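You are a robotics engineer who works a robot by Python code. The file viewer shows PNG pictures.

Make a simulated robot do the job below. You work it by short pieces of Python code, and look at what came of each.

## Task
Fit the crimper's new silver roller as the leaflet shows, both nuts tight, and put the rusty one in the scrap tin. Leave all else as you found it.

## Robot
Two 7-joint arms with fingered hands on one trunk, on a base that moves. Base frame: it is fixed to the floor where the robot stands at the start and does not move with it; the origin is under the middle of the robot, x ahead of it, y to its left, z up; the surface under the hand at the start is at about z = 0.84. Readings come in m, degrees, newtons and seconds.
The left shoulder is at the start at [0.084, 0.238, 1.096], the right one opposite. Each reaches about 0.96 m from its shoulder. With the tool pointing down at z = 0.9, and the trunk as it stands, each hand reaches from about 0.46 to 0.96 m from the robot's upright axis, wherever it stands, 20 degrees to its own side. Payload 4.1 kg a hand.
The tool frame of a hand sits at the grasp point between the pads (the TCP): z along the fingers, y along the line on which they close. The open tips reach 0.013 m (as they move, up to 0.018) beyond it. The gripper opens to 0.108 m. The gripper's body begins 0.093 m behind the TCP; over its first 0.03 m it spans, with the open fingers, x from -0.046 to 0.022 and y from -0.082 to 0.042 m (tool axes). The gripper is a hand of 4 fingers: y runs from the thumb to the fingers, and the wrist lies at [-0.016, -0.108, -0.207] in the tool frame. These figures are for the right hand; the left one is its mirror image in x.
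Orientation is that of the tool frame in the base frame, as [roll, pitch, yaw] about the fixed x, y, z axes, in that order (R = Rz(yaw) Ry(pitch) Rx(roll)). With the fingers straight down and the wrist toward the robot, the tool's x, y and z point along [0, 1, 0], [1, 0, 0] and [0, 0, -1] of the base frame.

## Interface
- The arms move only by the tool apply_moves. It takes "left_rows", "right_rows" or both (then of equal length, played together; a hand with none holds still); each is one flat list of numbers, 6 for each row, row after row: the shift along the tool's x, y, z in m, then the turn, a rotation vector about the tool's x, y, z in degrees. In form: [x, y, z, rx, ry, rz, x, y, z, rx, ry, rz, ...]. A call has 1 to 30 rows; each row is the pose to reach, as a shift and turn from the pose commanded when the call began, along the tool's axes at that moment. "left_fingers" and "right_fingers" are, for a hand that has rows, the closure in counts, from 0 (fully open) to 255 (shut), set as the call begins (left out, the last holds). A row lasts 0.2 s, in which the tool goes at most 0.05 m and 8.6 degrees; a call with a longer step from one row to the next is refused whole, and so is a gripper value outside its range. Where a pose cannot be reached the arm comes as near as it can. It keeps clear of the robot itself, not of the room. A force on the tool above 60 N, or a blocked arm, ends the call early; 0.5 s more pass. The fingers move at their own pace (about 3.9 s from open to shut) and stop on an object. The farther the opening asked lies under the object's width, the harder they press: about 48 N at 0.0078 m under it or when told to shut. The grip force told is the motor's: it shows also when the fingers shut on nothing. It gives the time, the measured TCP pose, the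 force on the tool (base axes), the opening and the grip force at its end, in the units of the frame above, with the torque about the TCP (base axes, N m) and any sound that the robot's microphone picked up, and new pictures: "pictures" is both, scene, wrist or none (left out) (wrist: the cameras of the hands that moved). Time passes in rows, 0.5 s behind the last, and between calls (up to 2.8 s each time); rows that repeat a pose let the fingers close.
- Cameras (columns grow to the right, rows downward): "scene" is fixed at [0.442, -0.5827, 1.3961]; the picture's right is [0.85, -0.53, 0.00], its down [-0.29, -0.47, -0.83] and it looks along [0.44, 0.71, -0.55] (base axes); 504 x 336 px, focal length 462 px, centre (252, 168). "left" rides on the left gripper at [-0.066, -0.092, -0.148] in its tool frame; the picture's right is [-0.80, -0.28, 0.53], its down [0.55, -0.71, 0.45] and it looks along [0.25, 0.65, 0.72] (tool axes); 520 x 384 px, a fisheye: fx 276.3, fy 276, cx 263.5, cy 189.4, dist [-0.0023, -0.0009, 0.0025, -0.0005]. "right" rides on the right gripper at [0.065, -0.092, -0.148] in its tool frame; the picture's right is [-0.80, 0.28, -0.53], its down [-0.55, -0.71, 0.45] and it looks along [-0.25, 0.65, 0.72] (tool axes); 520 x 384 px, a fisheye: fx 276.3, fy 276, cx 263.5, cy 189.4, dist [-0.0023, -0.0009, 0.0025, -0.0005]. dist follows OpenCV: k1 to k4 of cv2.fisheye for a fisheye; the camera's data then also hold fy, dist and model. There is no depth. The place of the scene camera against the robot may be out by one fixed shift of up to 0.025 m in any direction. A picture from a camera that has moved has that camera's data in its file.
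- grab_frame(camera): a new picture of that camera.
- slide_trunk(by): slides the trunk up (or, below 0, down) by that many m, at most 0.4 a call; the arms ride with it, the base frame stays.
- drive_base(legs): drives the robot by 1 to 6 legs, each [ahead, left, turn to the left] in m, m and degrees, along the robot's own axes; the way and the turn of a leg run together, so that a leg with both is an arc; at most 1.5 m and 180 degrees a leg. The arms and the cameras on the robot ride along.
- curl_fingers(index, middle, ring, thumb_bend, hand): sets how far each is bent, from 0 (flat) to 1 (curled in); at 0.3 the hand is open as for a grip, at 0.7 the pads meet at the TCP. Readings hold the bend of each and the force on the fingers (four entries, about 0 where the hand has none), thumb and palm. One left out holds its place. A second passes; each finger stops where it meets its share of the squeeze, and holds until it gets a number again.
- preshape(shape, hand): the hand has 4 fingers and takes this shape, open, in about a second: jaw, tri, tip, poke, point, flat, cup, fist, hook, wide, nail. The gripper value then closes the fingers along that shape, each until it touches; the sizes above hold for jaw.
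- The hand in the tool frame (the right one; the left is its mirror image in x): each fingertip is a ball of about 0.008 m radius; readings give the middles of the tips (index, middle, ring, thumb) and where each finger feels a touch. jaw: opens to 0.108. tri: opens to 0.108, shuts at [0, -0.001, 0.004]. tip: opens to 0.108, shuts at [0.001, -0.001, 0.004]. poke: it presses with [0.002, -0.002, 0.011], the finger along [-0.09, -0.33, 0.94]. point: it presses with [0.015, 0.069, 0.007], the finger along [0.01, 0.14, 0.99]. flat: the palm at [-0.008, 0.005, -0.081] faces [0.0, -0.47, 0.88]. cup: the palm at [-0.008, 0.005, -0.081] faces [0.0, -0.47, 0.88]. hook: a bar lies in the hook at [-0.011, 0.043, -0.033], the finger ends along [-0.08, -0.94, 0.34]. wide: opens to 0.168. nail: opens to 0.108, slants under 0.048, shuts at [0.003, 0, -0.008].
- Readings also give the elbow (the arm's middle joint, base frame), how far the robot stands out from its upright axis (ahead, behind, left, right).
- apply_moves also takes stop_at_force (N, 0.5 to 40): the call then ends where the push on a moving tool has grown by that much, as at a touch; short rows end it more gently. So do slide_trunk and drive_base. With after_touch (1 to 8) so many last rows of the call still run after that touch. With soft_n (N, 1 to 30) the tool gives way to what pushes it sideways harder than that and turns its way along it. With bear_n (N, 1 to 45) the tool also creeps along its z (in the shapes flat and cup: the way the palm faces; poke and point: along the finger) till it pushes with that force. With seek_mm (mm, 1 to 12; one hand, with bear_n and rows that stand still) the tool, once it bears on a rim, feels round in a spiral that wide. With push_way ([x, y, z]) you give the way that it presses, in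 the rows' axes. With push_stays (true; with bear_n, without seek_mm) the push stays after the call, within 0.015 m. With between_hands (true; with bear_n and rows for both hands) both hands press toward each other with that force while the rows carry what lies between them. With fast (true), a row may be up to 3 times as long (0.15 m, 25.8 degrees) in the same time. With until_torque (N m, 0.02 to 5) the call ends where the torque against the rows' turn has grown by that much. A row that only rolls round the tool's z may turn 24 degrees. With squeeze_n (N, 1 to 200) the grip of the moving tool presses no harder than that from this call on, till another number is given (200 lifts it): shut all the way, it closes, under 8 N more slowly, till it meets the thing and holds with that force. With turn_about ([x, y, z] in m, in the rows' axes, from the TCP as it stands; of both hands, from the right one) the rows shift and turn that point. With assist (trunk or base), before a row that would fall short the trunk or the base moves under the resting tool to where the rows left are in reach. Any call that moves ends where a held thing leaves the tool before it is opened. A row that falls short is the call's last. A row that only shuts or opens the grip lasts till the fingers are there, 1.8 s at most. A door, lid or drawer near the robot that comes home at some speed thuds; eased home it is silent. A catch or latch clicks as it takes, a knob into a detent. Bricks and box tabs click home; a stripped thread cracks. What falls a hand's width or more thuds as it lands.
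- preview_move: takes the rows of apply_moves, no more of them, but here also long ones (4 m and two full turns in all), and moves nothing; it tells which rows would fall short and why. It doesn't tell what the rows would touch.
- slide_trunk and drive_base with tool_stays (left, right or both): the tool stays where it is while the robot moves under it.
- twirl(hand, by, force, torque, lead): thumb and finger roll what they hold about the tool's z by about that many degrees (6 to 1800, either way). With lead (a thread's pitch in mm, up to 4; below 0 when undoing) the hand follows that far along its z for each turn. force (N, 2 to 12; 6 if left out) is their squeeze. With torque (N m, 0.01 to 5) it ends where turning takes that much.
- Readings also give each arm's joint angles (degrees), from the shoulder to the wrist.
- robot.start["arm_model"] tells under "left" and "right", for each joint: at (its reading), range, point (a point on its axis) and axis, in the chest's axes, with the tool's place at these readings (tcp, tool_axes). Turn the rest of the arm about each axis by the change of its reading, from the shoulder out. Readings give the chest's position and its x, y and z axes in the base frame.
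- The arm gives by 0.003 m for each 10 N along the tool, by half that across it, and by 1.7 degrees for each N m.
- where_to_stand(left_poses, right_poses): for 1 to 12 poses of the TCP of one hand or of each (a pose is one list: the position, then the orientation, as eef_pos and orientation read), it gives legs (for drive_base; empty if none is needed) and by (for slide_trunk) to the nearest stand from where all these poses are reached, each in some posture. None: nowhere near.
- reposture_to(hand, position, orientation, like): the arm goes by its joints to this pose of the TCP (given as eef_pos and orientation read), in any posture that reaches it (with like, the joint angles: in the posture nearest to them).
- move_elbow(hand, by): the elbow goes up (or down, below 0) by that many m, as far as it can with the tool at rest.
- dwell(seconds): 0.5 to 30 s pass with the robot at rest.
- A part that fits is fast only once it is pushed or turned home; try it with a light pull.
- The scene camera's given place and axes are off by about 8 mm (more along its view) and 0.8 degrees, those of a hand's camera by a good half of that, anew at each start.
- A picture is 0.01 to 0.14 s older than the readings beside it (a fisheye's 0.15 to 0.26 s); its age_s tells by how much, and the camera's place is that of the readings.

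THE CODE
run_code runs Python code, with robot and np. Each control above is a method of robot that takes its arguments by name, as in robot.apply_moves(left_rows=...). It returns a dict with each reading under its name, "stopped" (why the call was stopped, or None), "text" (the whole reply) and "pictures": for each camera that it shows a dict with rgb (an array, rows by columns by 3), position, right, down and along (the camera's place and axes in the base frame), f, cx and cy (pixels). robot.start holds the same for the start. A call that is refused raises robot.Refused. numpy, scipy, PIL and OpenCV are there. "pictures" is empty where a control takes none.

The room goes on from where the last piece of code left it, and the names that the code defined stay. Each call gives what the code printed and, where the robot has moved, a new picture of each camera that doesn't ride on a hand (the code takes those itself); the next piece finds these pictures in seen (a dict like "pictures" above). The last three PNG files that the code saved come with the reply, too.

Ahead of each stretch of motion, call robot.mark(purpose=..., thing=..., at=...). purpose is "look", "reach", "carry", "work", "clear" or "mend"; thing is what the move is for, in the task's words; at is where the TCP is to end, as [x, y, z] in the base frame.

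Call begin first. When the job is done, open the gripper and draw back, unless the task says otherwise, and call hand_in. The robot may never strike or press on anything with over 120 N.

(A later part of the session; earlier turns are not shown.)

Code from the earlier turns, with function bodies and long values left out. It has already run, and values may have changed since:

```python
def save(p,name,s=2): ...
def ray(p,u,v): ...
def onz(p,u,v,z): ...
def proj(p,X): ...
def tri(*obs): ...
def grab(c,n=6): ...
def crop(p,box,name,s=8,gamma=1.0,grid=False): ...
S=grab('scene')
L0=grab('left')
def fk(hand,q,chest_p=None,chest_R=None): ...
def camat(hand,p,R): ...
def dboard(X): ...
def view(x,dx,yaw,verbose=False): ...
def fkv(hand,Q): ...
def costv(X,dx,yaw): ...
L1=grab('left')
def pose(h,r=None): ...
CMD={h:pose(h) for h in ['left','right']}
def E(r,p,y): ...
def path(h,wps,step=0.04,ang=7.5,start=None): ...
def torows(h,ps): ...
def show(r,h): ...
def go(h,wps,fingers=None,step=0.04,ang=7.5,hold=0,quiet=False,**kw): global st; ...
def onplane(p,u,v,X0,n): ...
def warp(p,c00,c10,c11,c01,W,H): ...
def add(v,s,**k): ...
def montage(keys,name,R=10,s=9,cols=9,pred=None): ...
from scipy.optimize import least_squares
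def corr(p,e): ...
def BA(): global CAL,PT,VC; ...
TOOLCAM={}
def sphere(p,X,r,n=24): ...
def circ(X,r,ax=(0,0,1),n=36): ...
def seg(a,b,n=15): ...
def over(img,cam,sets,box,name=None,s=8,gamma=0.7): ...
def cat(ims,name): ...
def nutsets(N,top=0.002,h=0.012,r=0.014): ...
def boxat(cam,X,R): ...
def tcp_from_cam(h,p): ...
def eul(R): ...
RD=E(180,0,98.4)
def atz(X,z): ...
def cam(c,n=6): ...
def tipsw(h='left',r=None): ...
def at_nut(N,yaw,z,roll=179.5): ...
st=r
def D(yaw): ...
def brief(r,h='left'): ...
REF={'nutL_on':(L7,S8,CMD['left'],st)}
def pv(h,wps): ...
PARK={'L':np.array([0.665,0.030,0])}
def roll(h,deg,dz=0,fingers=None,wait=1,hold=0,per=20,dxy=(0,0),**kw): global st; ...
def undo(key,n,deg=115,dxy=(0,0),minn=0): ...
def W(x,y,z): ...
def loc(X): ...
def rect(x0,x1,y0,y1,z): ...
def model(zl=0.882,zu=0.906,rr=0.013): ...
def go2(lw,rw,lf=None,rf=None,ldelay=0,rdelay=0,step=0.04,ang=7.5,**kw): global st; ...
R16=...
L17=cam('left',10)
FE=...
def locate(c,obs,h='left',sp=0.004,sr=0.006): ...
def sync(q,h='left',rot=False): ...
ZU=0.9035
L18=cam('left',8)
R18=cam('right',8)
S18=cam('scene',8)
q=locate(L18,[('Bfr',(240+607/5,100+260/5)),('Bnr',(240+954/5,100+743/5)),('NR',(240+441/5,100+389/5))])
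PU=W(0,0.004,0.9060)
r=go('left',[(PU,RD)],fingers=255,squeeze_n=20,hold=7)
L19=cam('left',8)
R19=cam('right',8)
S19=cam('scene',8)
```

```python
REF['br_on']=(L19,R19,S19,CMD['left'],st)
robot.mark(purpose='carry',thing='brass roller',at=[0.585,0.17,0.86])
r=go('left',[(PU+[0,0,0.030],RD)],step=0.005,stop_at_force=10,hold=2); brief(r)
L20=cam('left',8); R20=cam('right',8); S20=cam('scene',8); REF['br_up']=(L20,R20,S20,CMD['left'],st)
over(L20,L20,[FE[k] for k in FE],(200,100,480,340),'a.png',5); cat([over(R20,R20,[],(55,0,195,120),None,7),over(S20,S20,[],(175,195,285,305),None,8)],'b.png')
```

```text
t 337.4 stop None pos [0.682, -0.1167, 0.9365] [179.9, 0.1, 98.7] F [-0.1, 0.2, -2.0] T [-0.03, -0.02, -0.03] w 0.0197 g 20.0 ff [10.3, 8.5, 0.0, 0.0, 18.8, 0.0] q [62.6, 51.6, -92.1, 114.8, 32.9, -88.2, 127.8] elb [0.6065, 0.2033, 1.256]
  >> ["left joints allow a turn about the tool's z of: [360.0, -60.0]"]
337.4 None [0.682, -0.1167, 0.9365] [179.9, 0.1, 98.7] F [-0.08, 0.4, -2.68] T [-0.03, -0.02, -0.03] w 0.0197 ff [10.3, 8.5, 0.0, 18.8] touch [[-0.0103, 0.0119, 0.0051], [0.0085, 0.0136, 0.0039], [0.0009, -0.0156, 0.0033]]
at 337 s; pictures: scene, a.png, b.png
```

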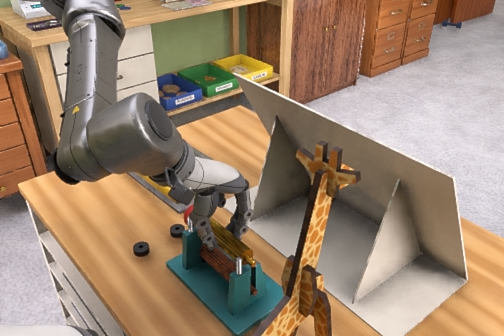

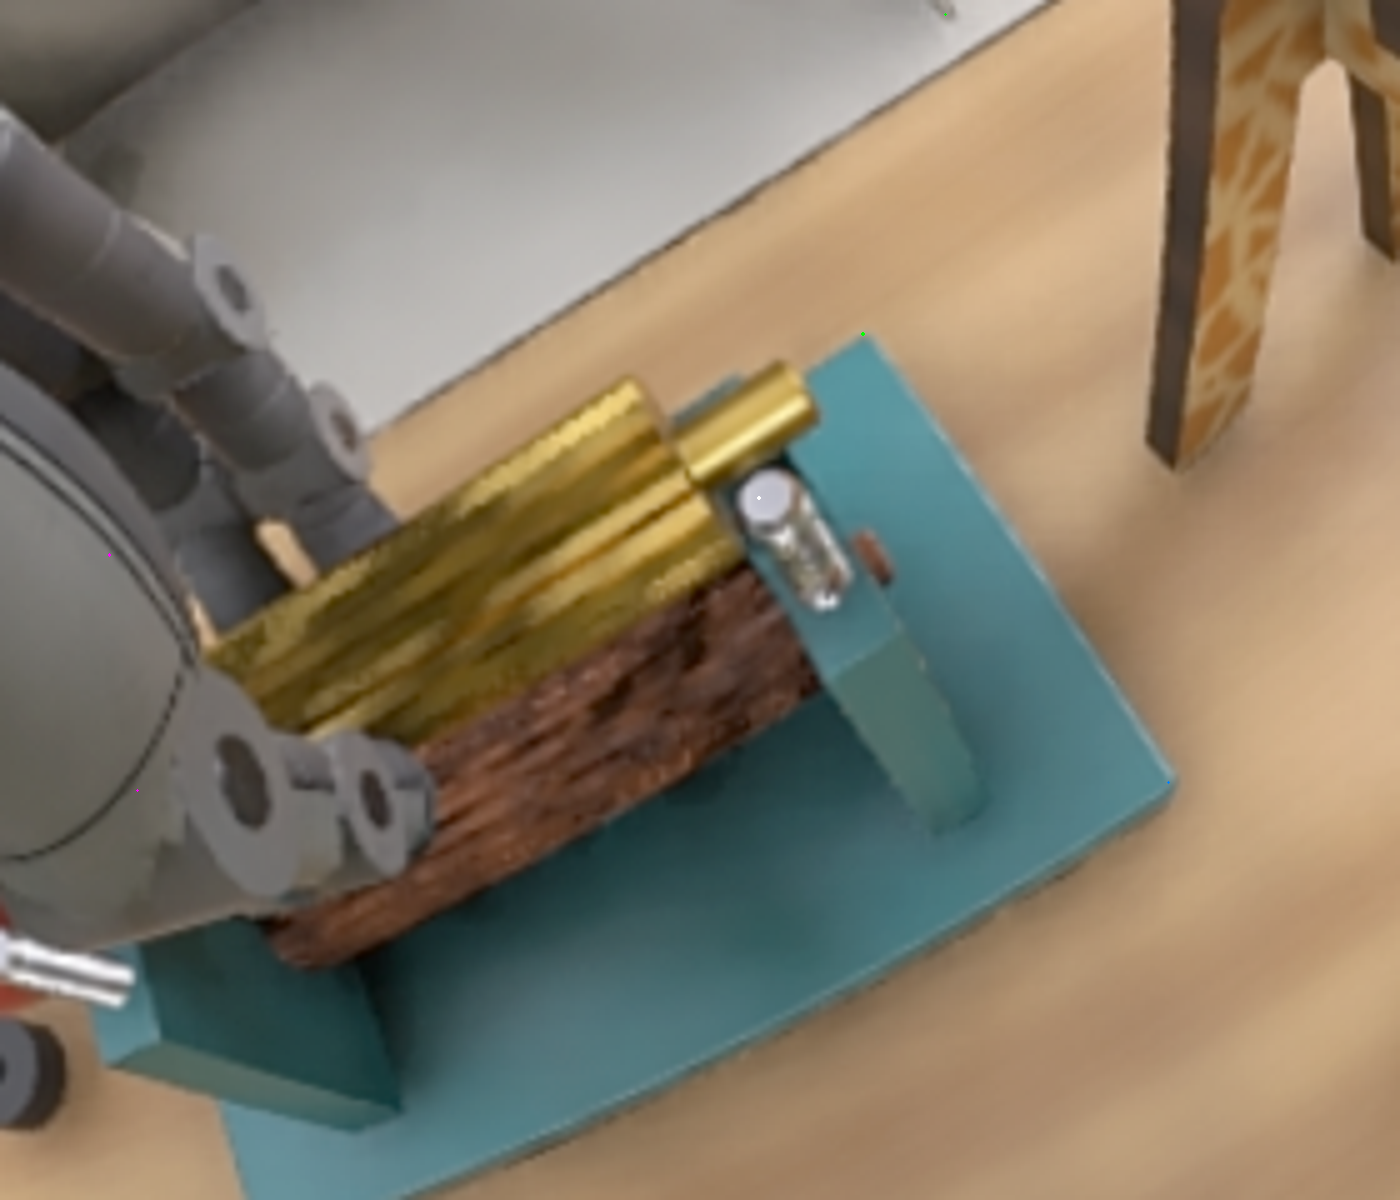

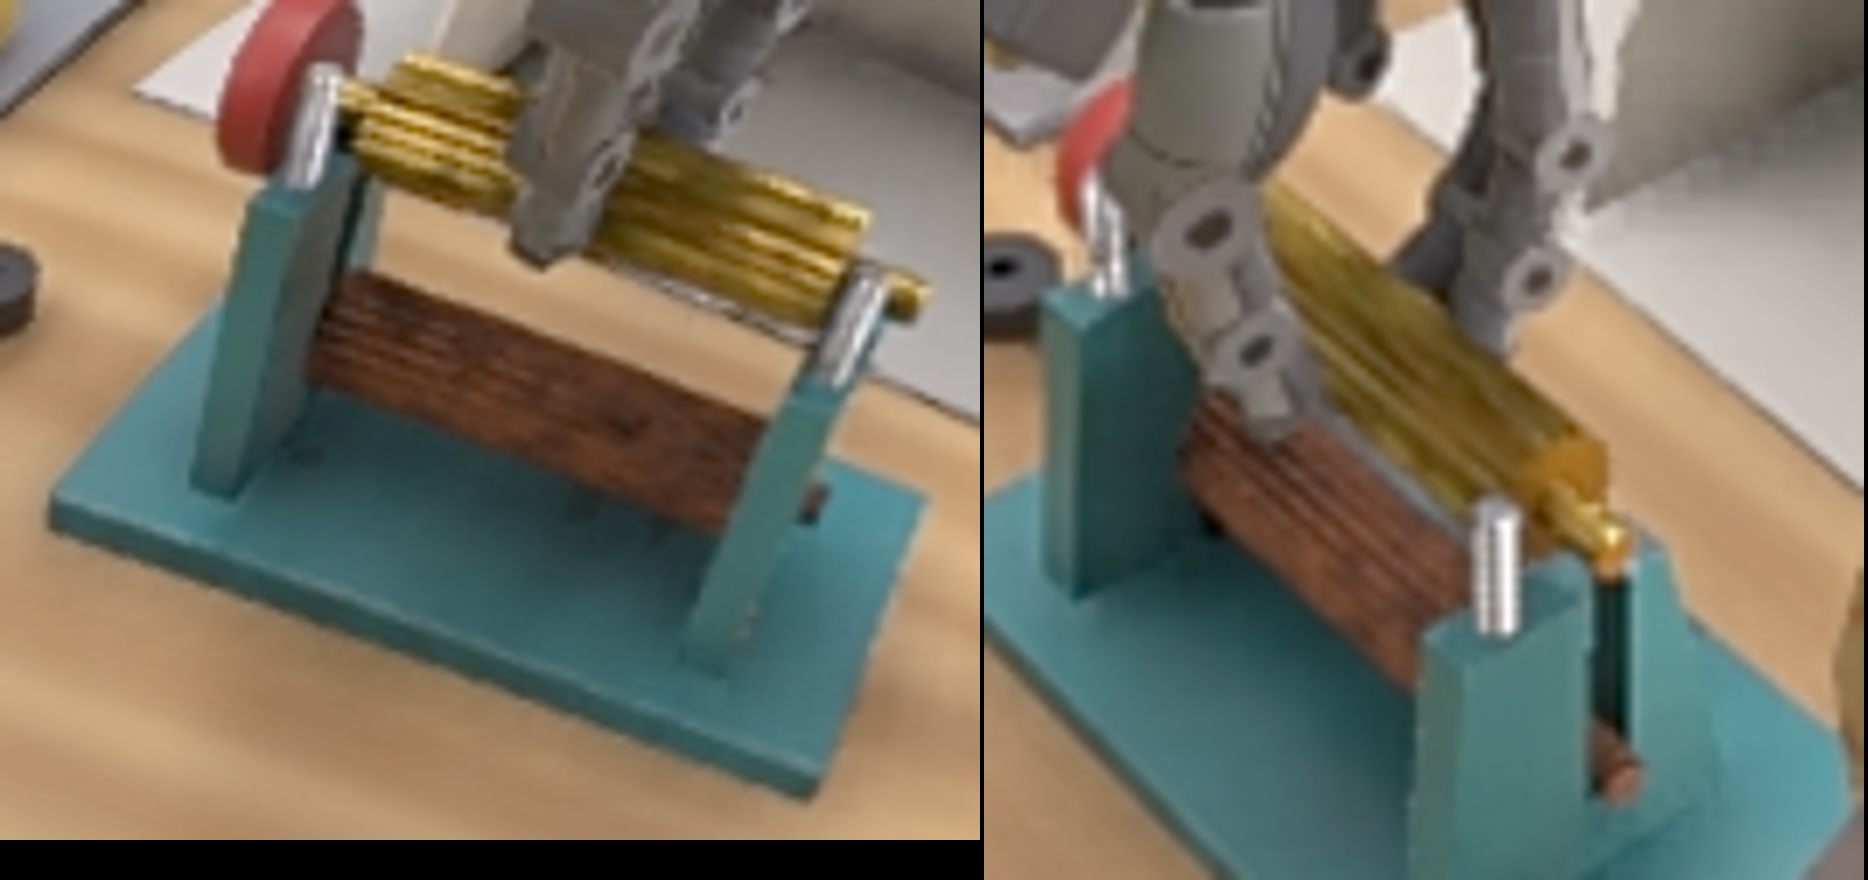

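```python
RT=E(180,-2.8,98.4); PK=np.array([0.612,0.17,0])
wps=[(PU+[0.002,0.002,0.07],RD,0.02),([0.655,0.0,0.975],RD),([0.618,0.15,0.92],RT),(atz(PK,0.872),RT,0.02)]
if pv('left',wps):
    robot.mark(purpose='carry',thing='brass roller',at=list(atz(PK,0.861)))
    r=go('left',wps,step=0.035)
    r=go('left',[(atz(PK,0.856),RT)],step=0.002,stop_at_force=3); brief(r)
L21=cam('left',8); S21=cam('scene',8); save(L21,'l.png')
```

```text
t 341.1 stop None pos [0.6101, 0.1695, 0.872] [180.0, -2.9, 98.7] F [-0.2, -0.5, -2.7] T [-0.07, 0.01, 0.03] w 0.0201 g 19.8 ff [10.7, 8.4, 0.1, 0.0, 19.2, 0.0] q [39.2, 82.3, -102.3, 129.4, 2.1, -72.6, 134.3] elb [0.5174, 0.4176, 1.2965]
  >> ["left joints allow a turn about the tool's z of: [360.0, -70.0]"]
t 343.3 stop stopped in row 8 (left hand): the force on the tool changed by as much as was asked; the commanded pose now lies on the row's line, as far along as the tool got pos [0.612, 0.1716, 0.86] [180.0, -2.9, 98.8] F [0.3, -0.1, -3.0] T [-0.01, 0.01, 0.0] w 0.0202 g 20.0 ff [10.5, 9.6, 0.1, 0.0, 20.3, 0.0] q [38.1, 81.0, -102.1, 127.5, 1.4, -72.1, 134.8] elb [0.5163, 0.4188, 1.2887]
  >> ["left joints allow a turn about the tool's z of: [360.0, -70.0]", "stopped in row 8 (left hand): the force on the tool changed by as much as was asked; the commanded pose now lies on the row's line, as far along as the tool got"]
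343.3 stopped in row 8 (left hand): the force on the tool changed by as much as was asked; the commanded pose now lies on the row's line, as far along as the tool got [0.612, 0.1716, 0.86] [180.0, -2.9, 98.8] F [0.3, -0.1, -3.0] T [-0.01, 0.01, 0.0] w 0.0202 ff [10.5, 9.6, 0.1, 20.3] touch [[-0.0095, 0.012, 0.005], [0.0088, 0.0126, 0.0039], [0.0014, -0.015, 0.0031]]
at 343 s; pictures: scene, l.png
```

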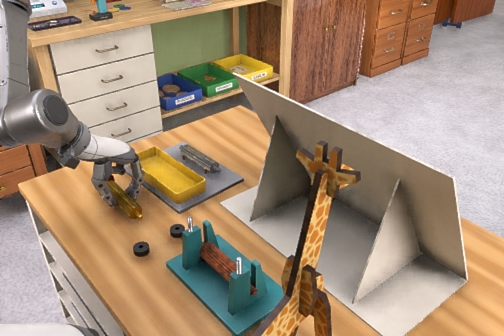

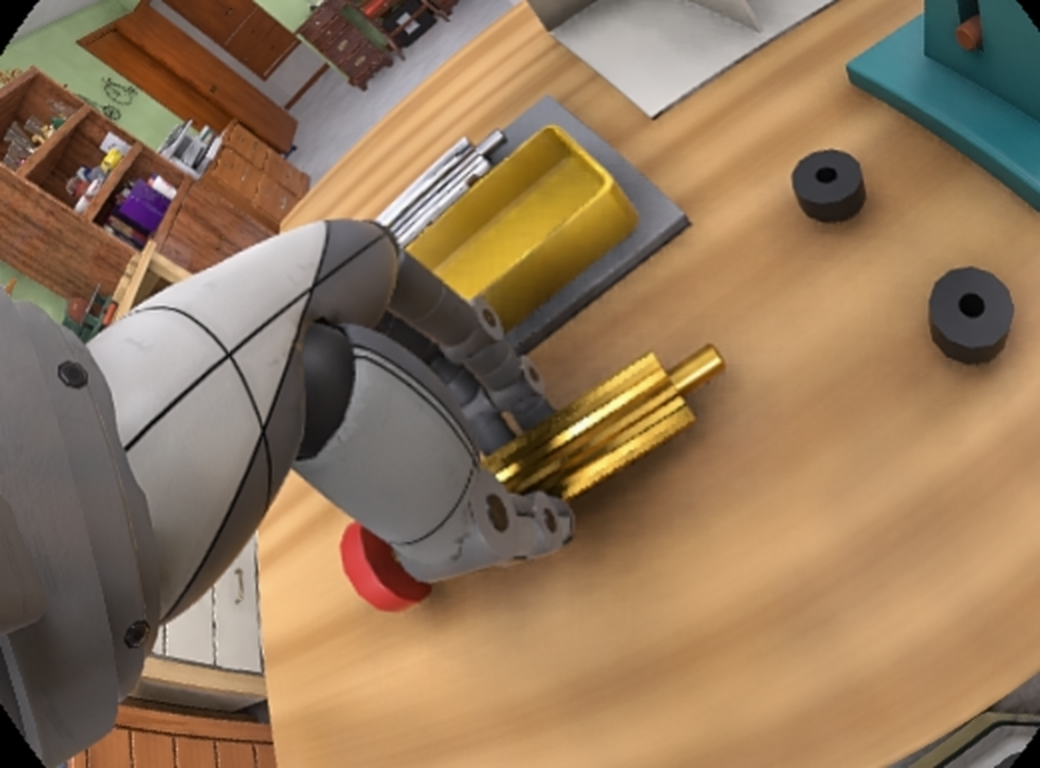

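```python
CMD['left']=(atz(PK,0.8605),RT)
r=go('left',[(atz(PK,0.8594),RT)],hold=2); brief(r)
PARK['Bpose']=(CMD['left'],pose('left'))
if r['left_mean force'][2]>-1.3:
    robot.mark(purpose='clear',thing='brass roller',at=list(atz(PK,0.92)))
    r=roll('left',0,fingers=165,wait=1,hold=2); brief(r)
L22=cam('left',2); L23=cam('left',6); L23=cam('left',4)
cat([over(x,x,[],(160,150,380,320),None,3) for x in (L21,L22,L23)],'a.png')
```

```text
t 344.4 stop None pos [0.612, 0.1716, 0.8599] [180.0, -2.9, 98.8] F [-0.4, 0.4, 0.1] T [0.0, 0.01, 0.01] w 0.0199 g 20.1 ff [10.4, 9.8, 0.0, 0.0, 20.0, 0.0] q [38.1, 81.0, -102.1, 127.5, 1.4, -72.1, 134.8] elb [0.5163, 0.4188, 1.2887]
  >> ["left joints allow a turn about the tool's z of: [360.0, -70.0]"]
344.4 None [0.612, 0.1716, 0.8599] [180.0, -2.9, 98.8] F [0.09, 0.49, 0.08] T [0.0, 0.01, 0.01] w 0.0199 ff [10.4, 9.8, 0.0, 20.0] touch [[-0.0087, 0.0127, 0.0037], [0.009, 0.012, 0.0044], [0.001, -0.0149, 0.0036]]
347.3 None [0.6103, 0.1698, 0.8587] [180.0, -2.9, 98.7] F [0.16, -0.08, 0.3] T [-0.01, -0.01, 0.01] w 0.0384 ff [0.0, 0.0, 0.0, 0.0] touch []
at 347 s; pictures: scene, a.png
```

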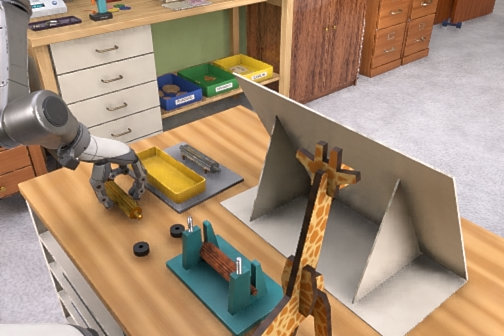

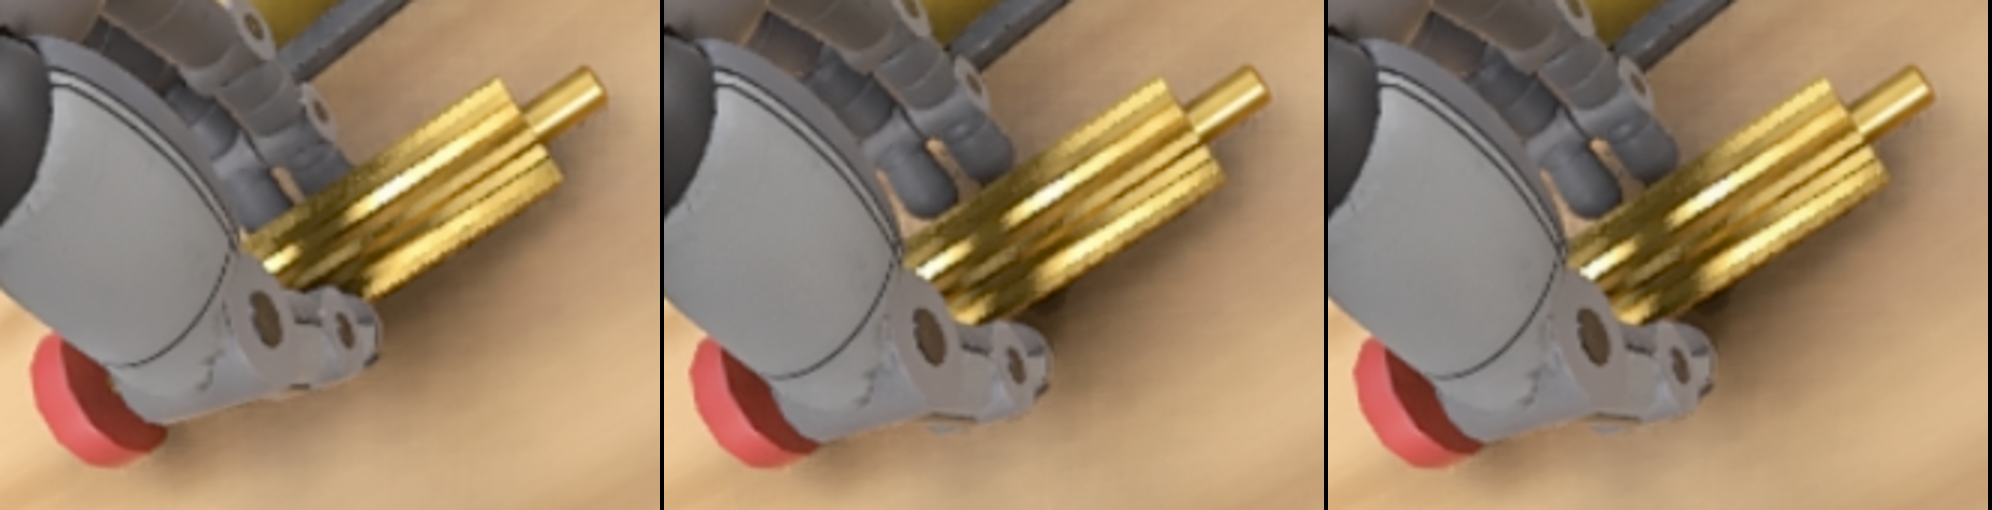

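```python
PARK['Bimg']=L23
PL=W(0,-0.003,0.8785)
wps=[(atz(PK,0.90),RT,0.02),([0.63,0.10,0.965],RD),([0.67,-0.07,0.985],RD),(W(0,-0.003,0.965),RD,0.03),(W(0,-0.003,0.912),RD,0.02)]
if pv('left',wps+[(PL,RD)]):
    robot.mark(purpose='reach',thing='rusty roller',at=list(PL))
    r=go('left',wps,fingers=145,hold=1)
L24=cam('left',6); R24=cam('right',6); S24=cam('scene',6); print(loc(pose('left')[0]),loc(tcp_from_cam('left',L24['raw'])[0]))
over(L24,L24,[FE[k] for k in FE],(200,100,480,340),'a.png',5); cat([over(R24,R24,[],(55,0,195,120),None,7),over(S24,S24,[],(175,195,285,305),None,8)],'b.png')
```

```text
t 351.2 stop None pos [0.6818, -0.1241, 0.9098] [179.9, 0.0, 98.9] F [0.5, -0.8, -0.2] T [0.0, -0.01, 0.02] w 0.0449 g 0.1 ff [0.0, 0.0, 0.0, 0.0, 0.1, 0.1] q [61.0, 48.8, -93.1, 110.9, 31.1, -86.9, 128.3] elb [0.6021, 0.1959, 1.2423]
  >> ["left joints allow a turn about the tool's z of: [360.0, -60.0]"]
[-0.0007 -0.0034  0.9098] [-0.0021 -0.0037  0.9115]
at 351 s; pictures: scene, a.png, b.png
```

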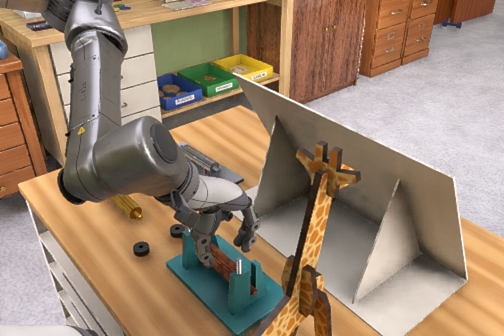

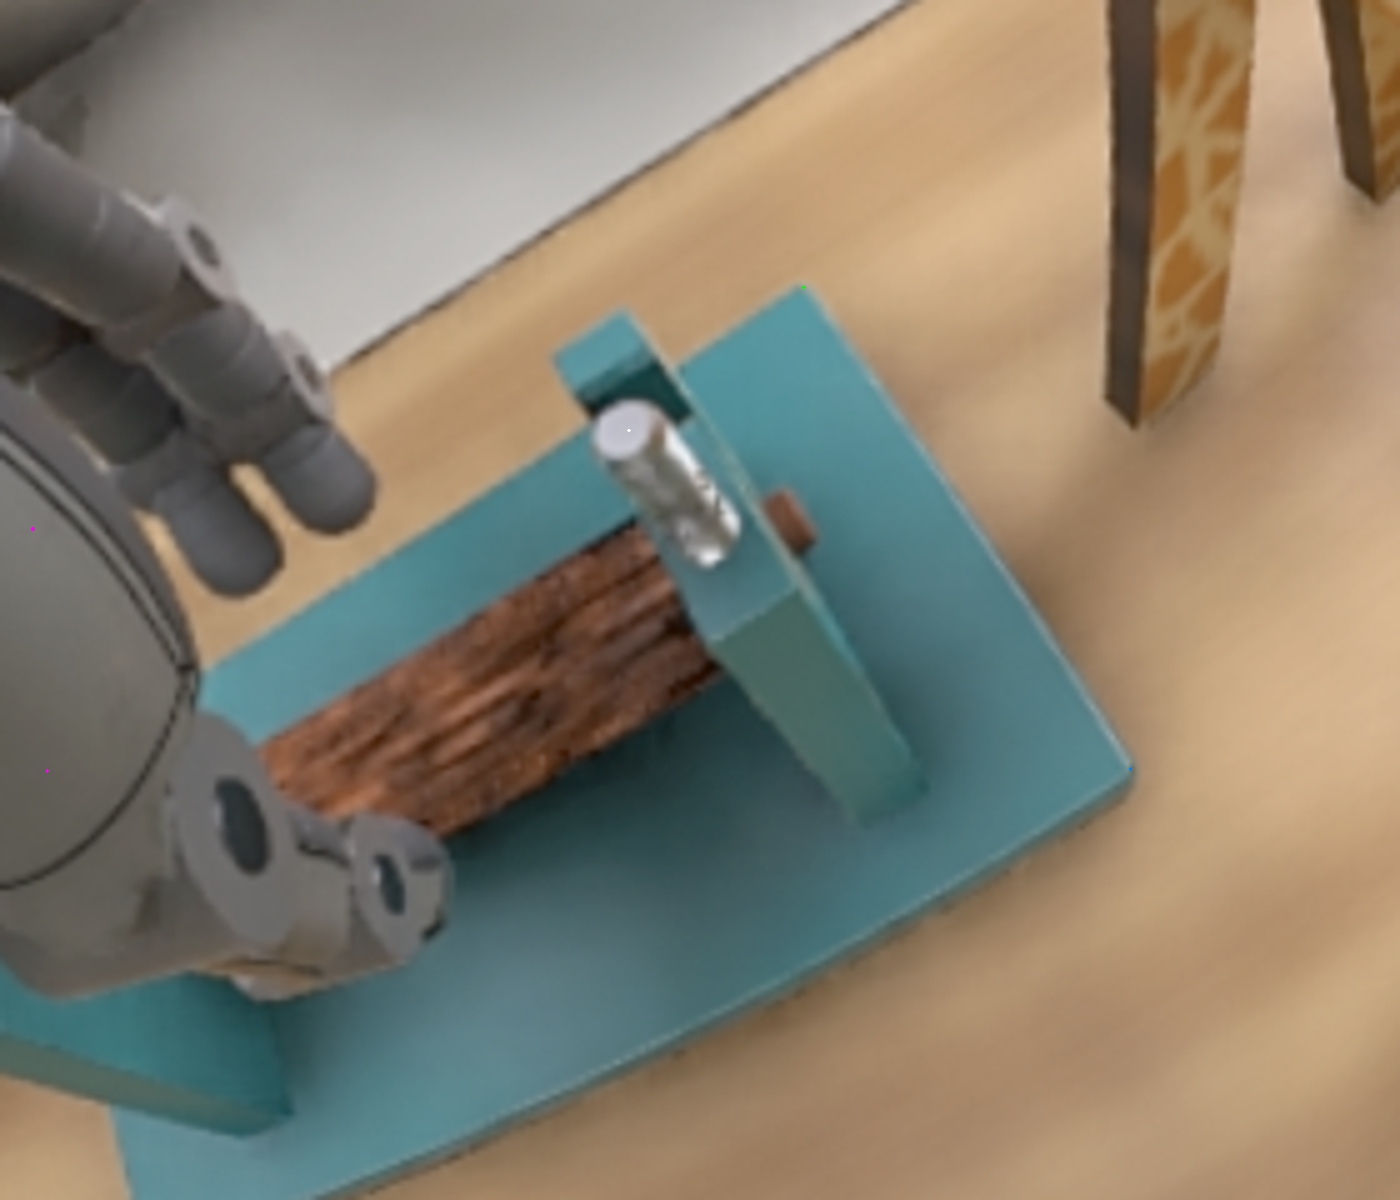

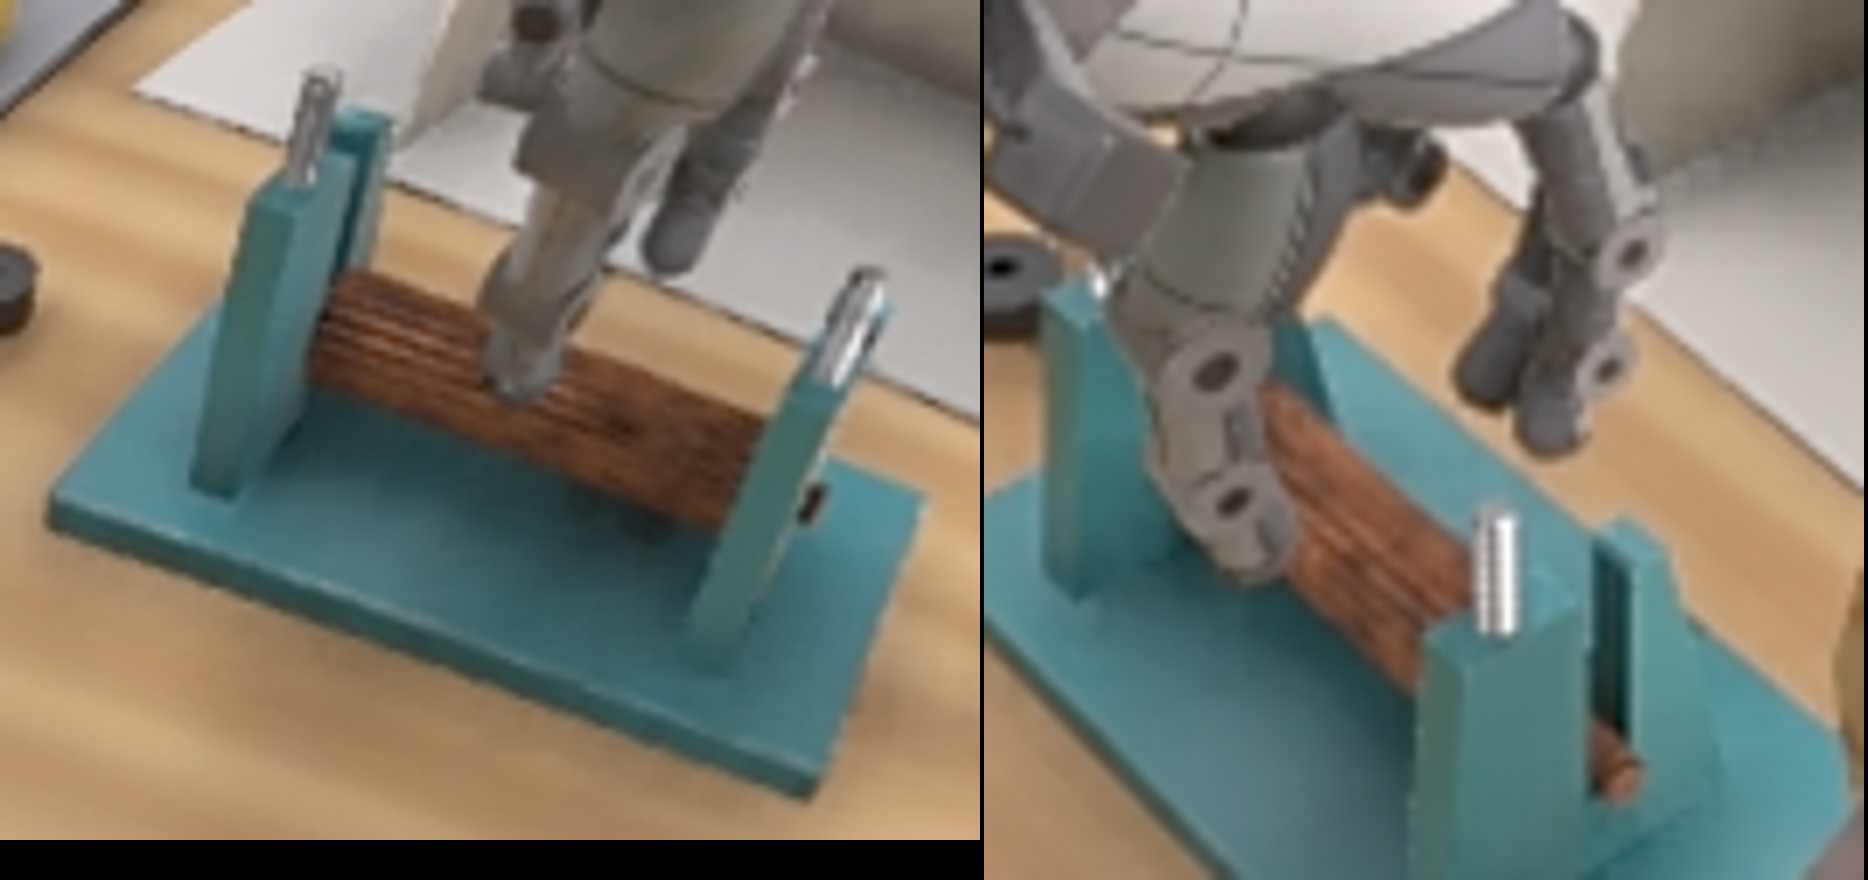

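```python
CMD['left']=(W(-0.0012,-0.0035,0.911),E(179.9,0.03,98.8))
PL=W(0.0005,-0.003,0.8785)
r=go('left',[(PL,RD)],step=0.005,stop_at_force=4)
if not r['stopped']:
    r=roll('left',0,fingers=255,wait=1,hold=2,squeeze_n=20); brief(r)
    L25=cam('left',6); R25=cam('right',6); S25=cam('scene',6); REF['lo_on']=(L25,R25,S25,CMD['left'],st)
    if 0.016<r['left_grip_width']<0.032 and np.linalg.norm(r['left_mean force'])<5:
        robot.mark(purpose='carry',thing='rusty roller',at=[0.72,0.2,0.865])
        r=go('left',[(PL+[0,0,0.058],RD)],step=0.005,stop_at_force=10,hold=2); brief(r)
L26=cam('left',8); R26=cam('right',8); S26=cam('scene',8); REF['lo_up']=(L26,R26,S26,CMD['left'],st)
over(L26,L26,[FE[k] for k in FE],(200,100,480,340),'a.png',5); cat([over(R26,R26,[],(55,0,195,120),None,7),over(S26,S26,[],(175,195,285,305),None,8)],'b.png')
cat([crop(S,(115,130,250,220),None,6,0.8),crop(L1,(265,275,380,384),None,6,0.8)],'c.png')
```

```text
t 353.1 stop None pos [0.6828, -0.1235, 0.8781] [-179.9, -0.1, 98.2] F [0.0, 0.0, 0.8] T [-0.02, 0.0, 0.01] w 0.0449 g 0.1 ff [0.0, 0.1, 0.1, 0.0, 0.0, 0.1] q [58.5, 46.9, -93.9, 106.8, 28.4, -84.1, 128.0] elb [0.5979, 0.1924, 1.2196]
  >> ["left joints allow a turn about the tool's z of: [360.0, -70.0]"]
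356.1 None [0.6841, -0.1244, 0.8784] [-179.9, 0.0, 98.2] F [0.13, -0.28, 0.18] T [0.0, -0.02, -0.03] w 0.0217 ff [9.7, 8.8, 0.1, 19.3] touch [[-0.0091, 0.0119, 0.0038], [0.0101, 0.0123, 0.0036], [0.0014, -0.0144, 0.0028]]
t 359.4 stop None pos [0.6846, -0.1222, 0.9363] [-179.9, 0.0, 98.2] F [0.6, 0.3, -2.3] T [-0.03, 0.03, 0.03] w 0.0215 g 20.7 ff [9.5, 8.9, 0.1, 0.0, 18.5, 0.1] q [62.1, 50.7, -91.0, 113.5, 32.8, -88.3, 126.5] elb [0.6039, 0.2026, 1.2516]
  >> ["left joints allow a turn about the tool's z of: [360.0, -60.0]"]
359.4 None [0.6846, -0.1222, 0.9363] [-179.9, 0.0, 98.2] F [-0.07, 0.23, -2.48] T [-0.03, 0.03, 0.03] w 0.0215 ff [9.5, 8.9, 0.1, 18.5] touch [[-0.0091, 0.0121, 0.0037], [0.0088, 0.0123, 0.0041], [0.001, -0.0151, 0.003]]
at 359 s; pictures: scene, a.png, b.png, c.png
```

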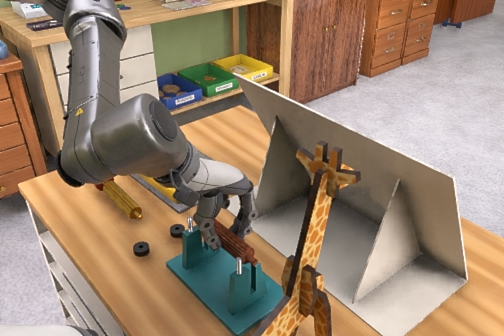

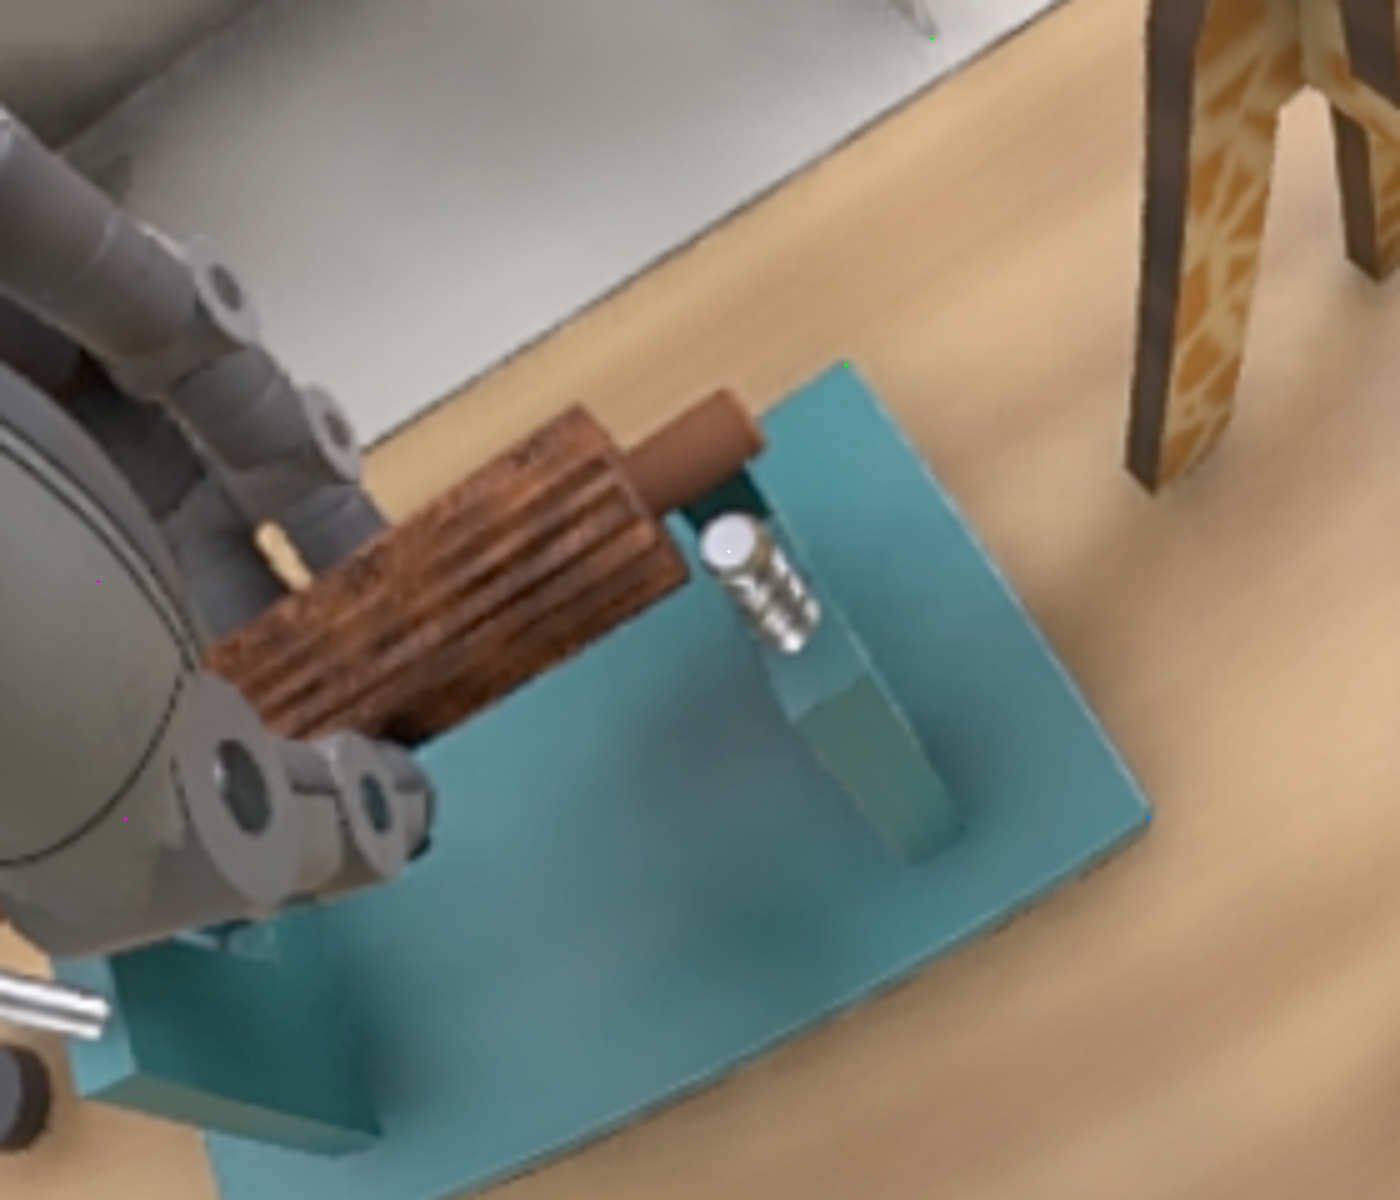

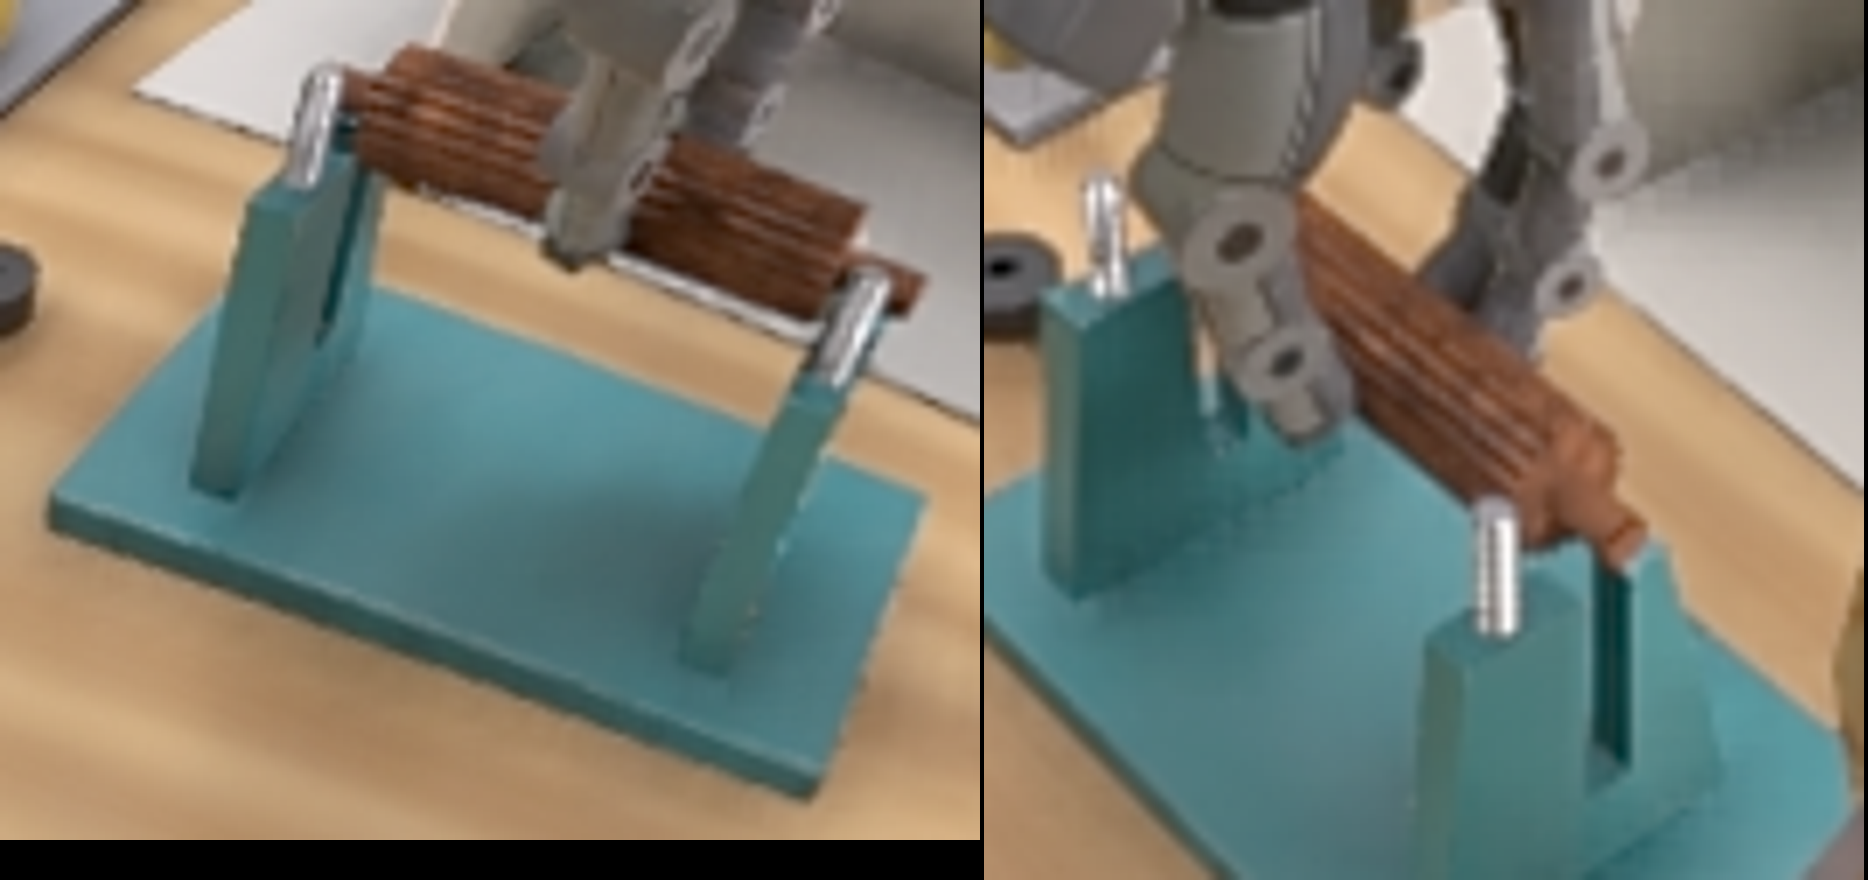

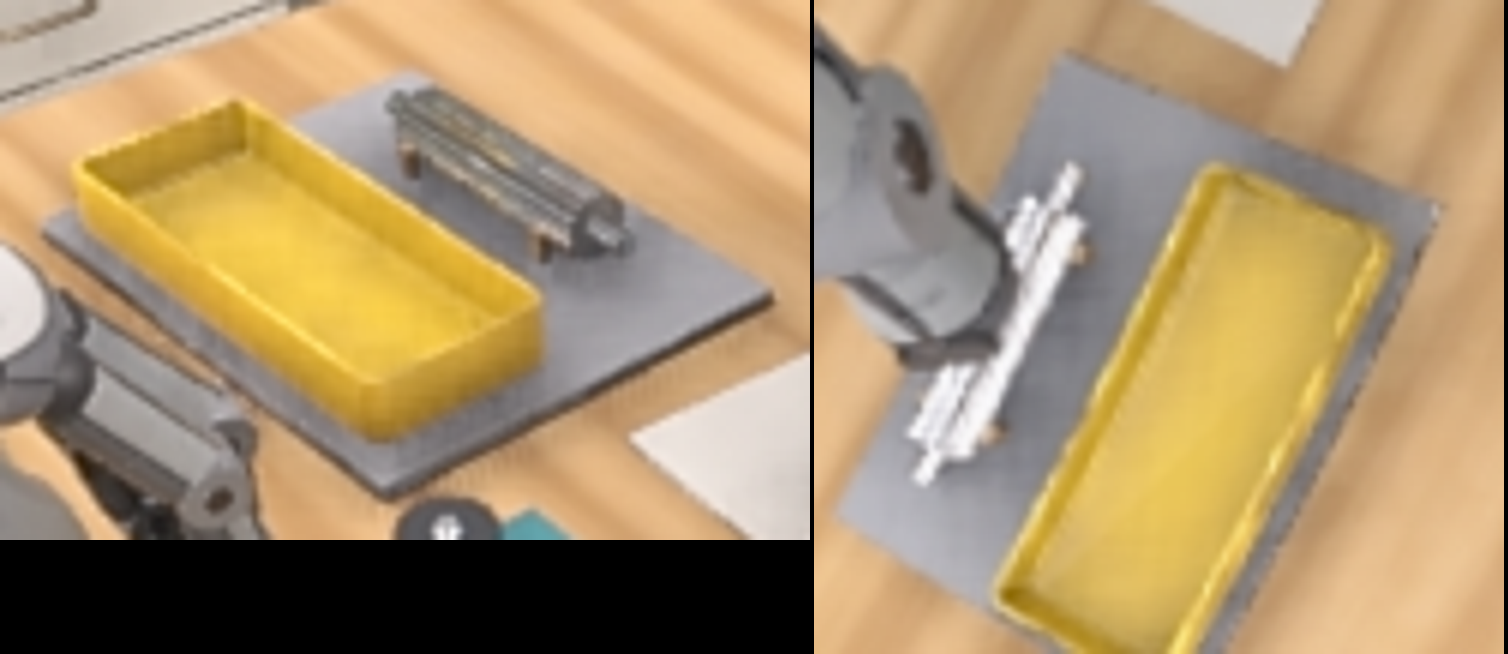

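```python
s_=lambda u,v:(VC['S'],115+u/6,130+v/6); l1=lambda u,v:(VC['L1'],265+(u-814)/6,275+v/6); l0=lambda u,v:(VC['L0'],290+u/6,v/6); r0=lambda u,v:(VC['R0'],u/2,v/2)
T={}
T['nl']=tri(s_(75,163),l0(388,1005),r0(100,60)); T['fl']=tri(s_(236,99),l0(222,865),r0(158,23),l1(996,602))
T['fr']=tri(s_(545,296),l0(660,458),r0(354,112),l1(1210,165)); T['nr']=tri(s_(368,386),l0(852,548),r0(316,160),l1(1392,238))
T['pr']=tri(s_(622,240),l0(493,463),r0(350,81),l1(1073,164),(L21,503/2,134/2)); T['pl']=tri(s_(393,101),l0(187,747),r0(212,22),l1(923,481))
for k,v in T.items(): print(k,v[0],np.round(v[1],4))
TC=np.mean([T[k][0] for k in ['nl','fl','fr','nr']],0); d=T['nl'][0]+T['fl'][0]-T['nr'][0]-T['fr'][0]; w=T['fl'][0]+T['fr'][0]-T['nr'][0]-T['nl'][0]
print(TC,np.linalg.norm(d)/2,np.linalg.norm(w)/2,np.degrees(np.arctan2(d[1],d[0])))
SC=(T['pr'][0]+T['pl'][0])/2; d=T['pl'][0]-T['pr'][0]; print(SC,np.linalg.norm(d),np.degrees(np.arctan2(d[1],d[0])))
```

```text
nl [0.6639 0.2823 0.875 ] [0.0006 0.0008 0.0007]
fl [0.7318 0.2965 0.8744] [0.0005 0.0001 0.0021 0.0017]
fr [0.7686 0.1153 0.8739] [0.0013 0.0006 0.0014 0.0007]
nr [0.697  0.1006 0.8752] [0.0007 0.0017 0.0013 0.0024]
pr [0.8176 0.1477 0.8628] [0.0018 0.0008 0.0011 0.0012 0.0012]
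pl [0.7898 0.2846 0.8615] [0.0006 0.0011 0.0018 0.0014]
[0.7153 0.1987 0.8746] 0.18481882582502304 0.07126879069787778 100.90431623842721
[0.8037 0.2162 0.8621] 0.1396599701475566 101.44191502726142
at 359 s; pictures: none, as the robot has not moved
```

```python
p,R=pose('left')
for n,a,b in [('thumb d',(1285,362),(376,803)),('thumb m',(1240,242),(243,787)),('index d',(1572,286),(337,432)),('index m',(1610,163),(228,288))]:
    X,e=tri((VC['S'],175+(a[0]-984)/8,195+a[1]/8),(L26,200+b[0]/5,100+b[1]/5)); print(n,R.T@(X-p),np.round(e,4))
print(st['left_fingertips'])
ty=np.array([np.cos(np.radians(101)),np.sin(np.radians(101)),0]); tx=np.array([ty[1],-ty[0],0])
def trect(hw,hl,z): 
    c=[atz(TC,z)+a*hw*tx+b*hl*ty for a,b in [(-1,-1),(1,-1),(1,1),(-1,1),(-1,-1)]]; return np.vstack([seg(c[i],c[i+1],25) for i in range(4)])
sets=[trect(0.038,0.095,0.8746)]
cat([over(L0,VC['L0'],sets,(315,60,445,190),None,7),over(L21,L21,sets,(190,50,330,180),None,7)],'a.png')
```

```text
thumb d [-0.0101 -0.0316 -0.0188] [0.0004 0.0004]
thumb m [-0.0136 -0.0419 -0.0539] [0.0002 0.0002]
index d [-0.0194  0.0271 -0.0101] [0. 0.]
index m [-0.0222  0.0339 -0.0375] [0.0001 0.0001]
[[-0.0092, 0.0169, 0.0037], [0.0097, 0.0167, 0.0041], [0.0264, -0.0046, -0.0715], [0.0012, -0.0204, 0.0034]]
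at 359 s; pictures: a.png
```

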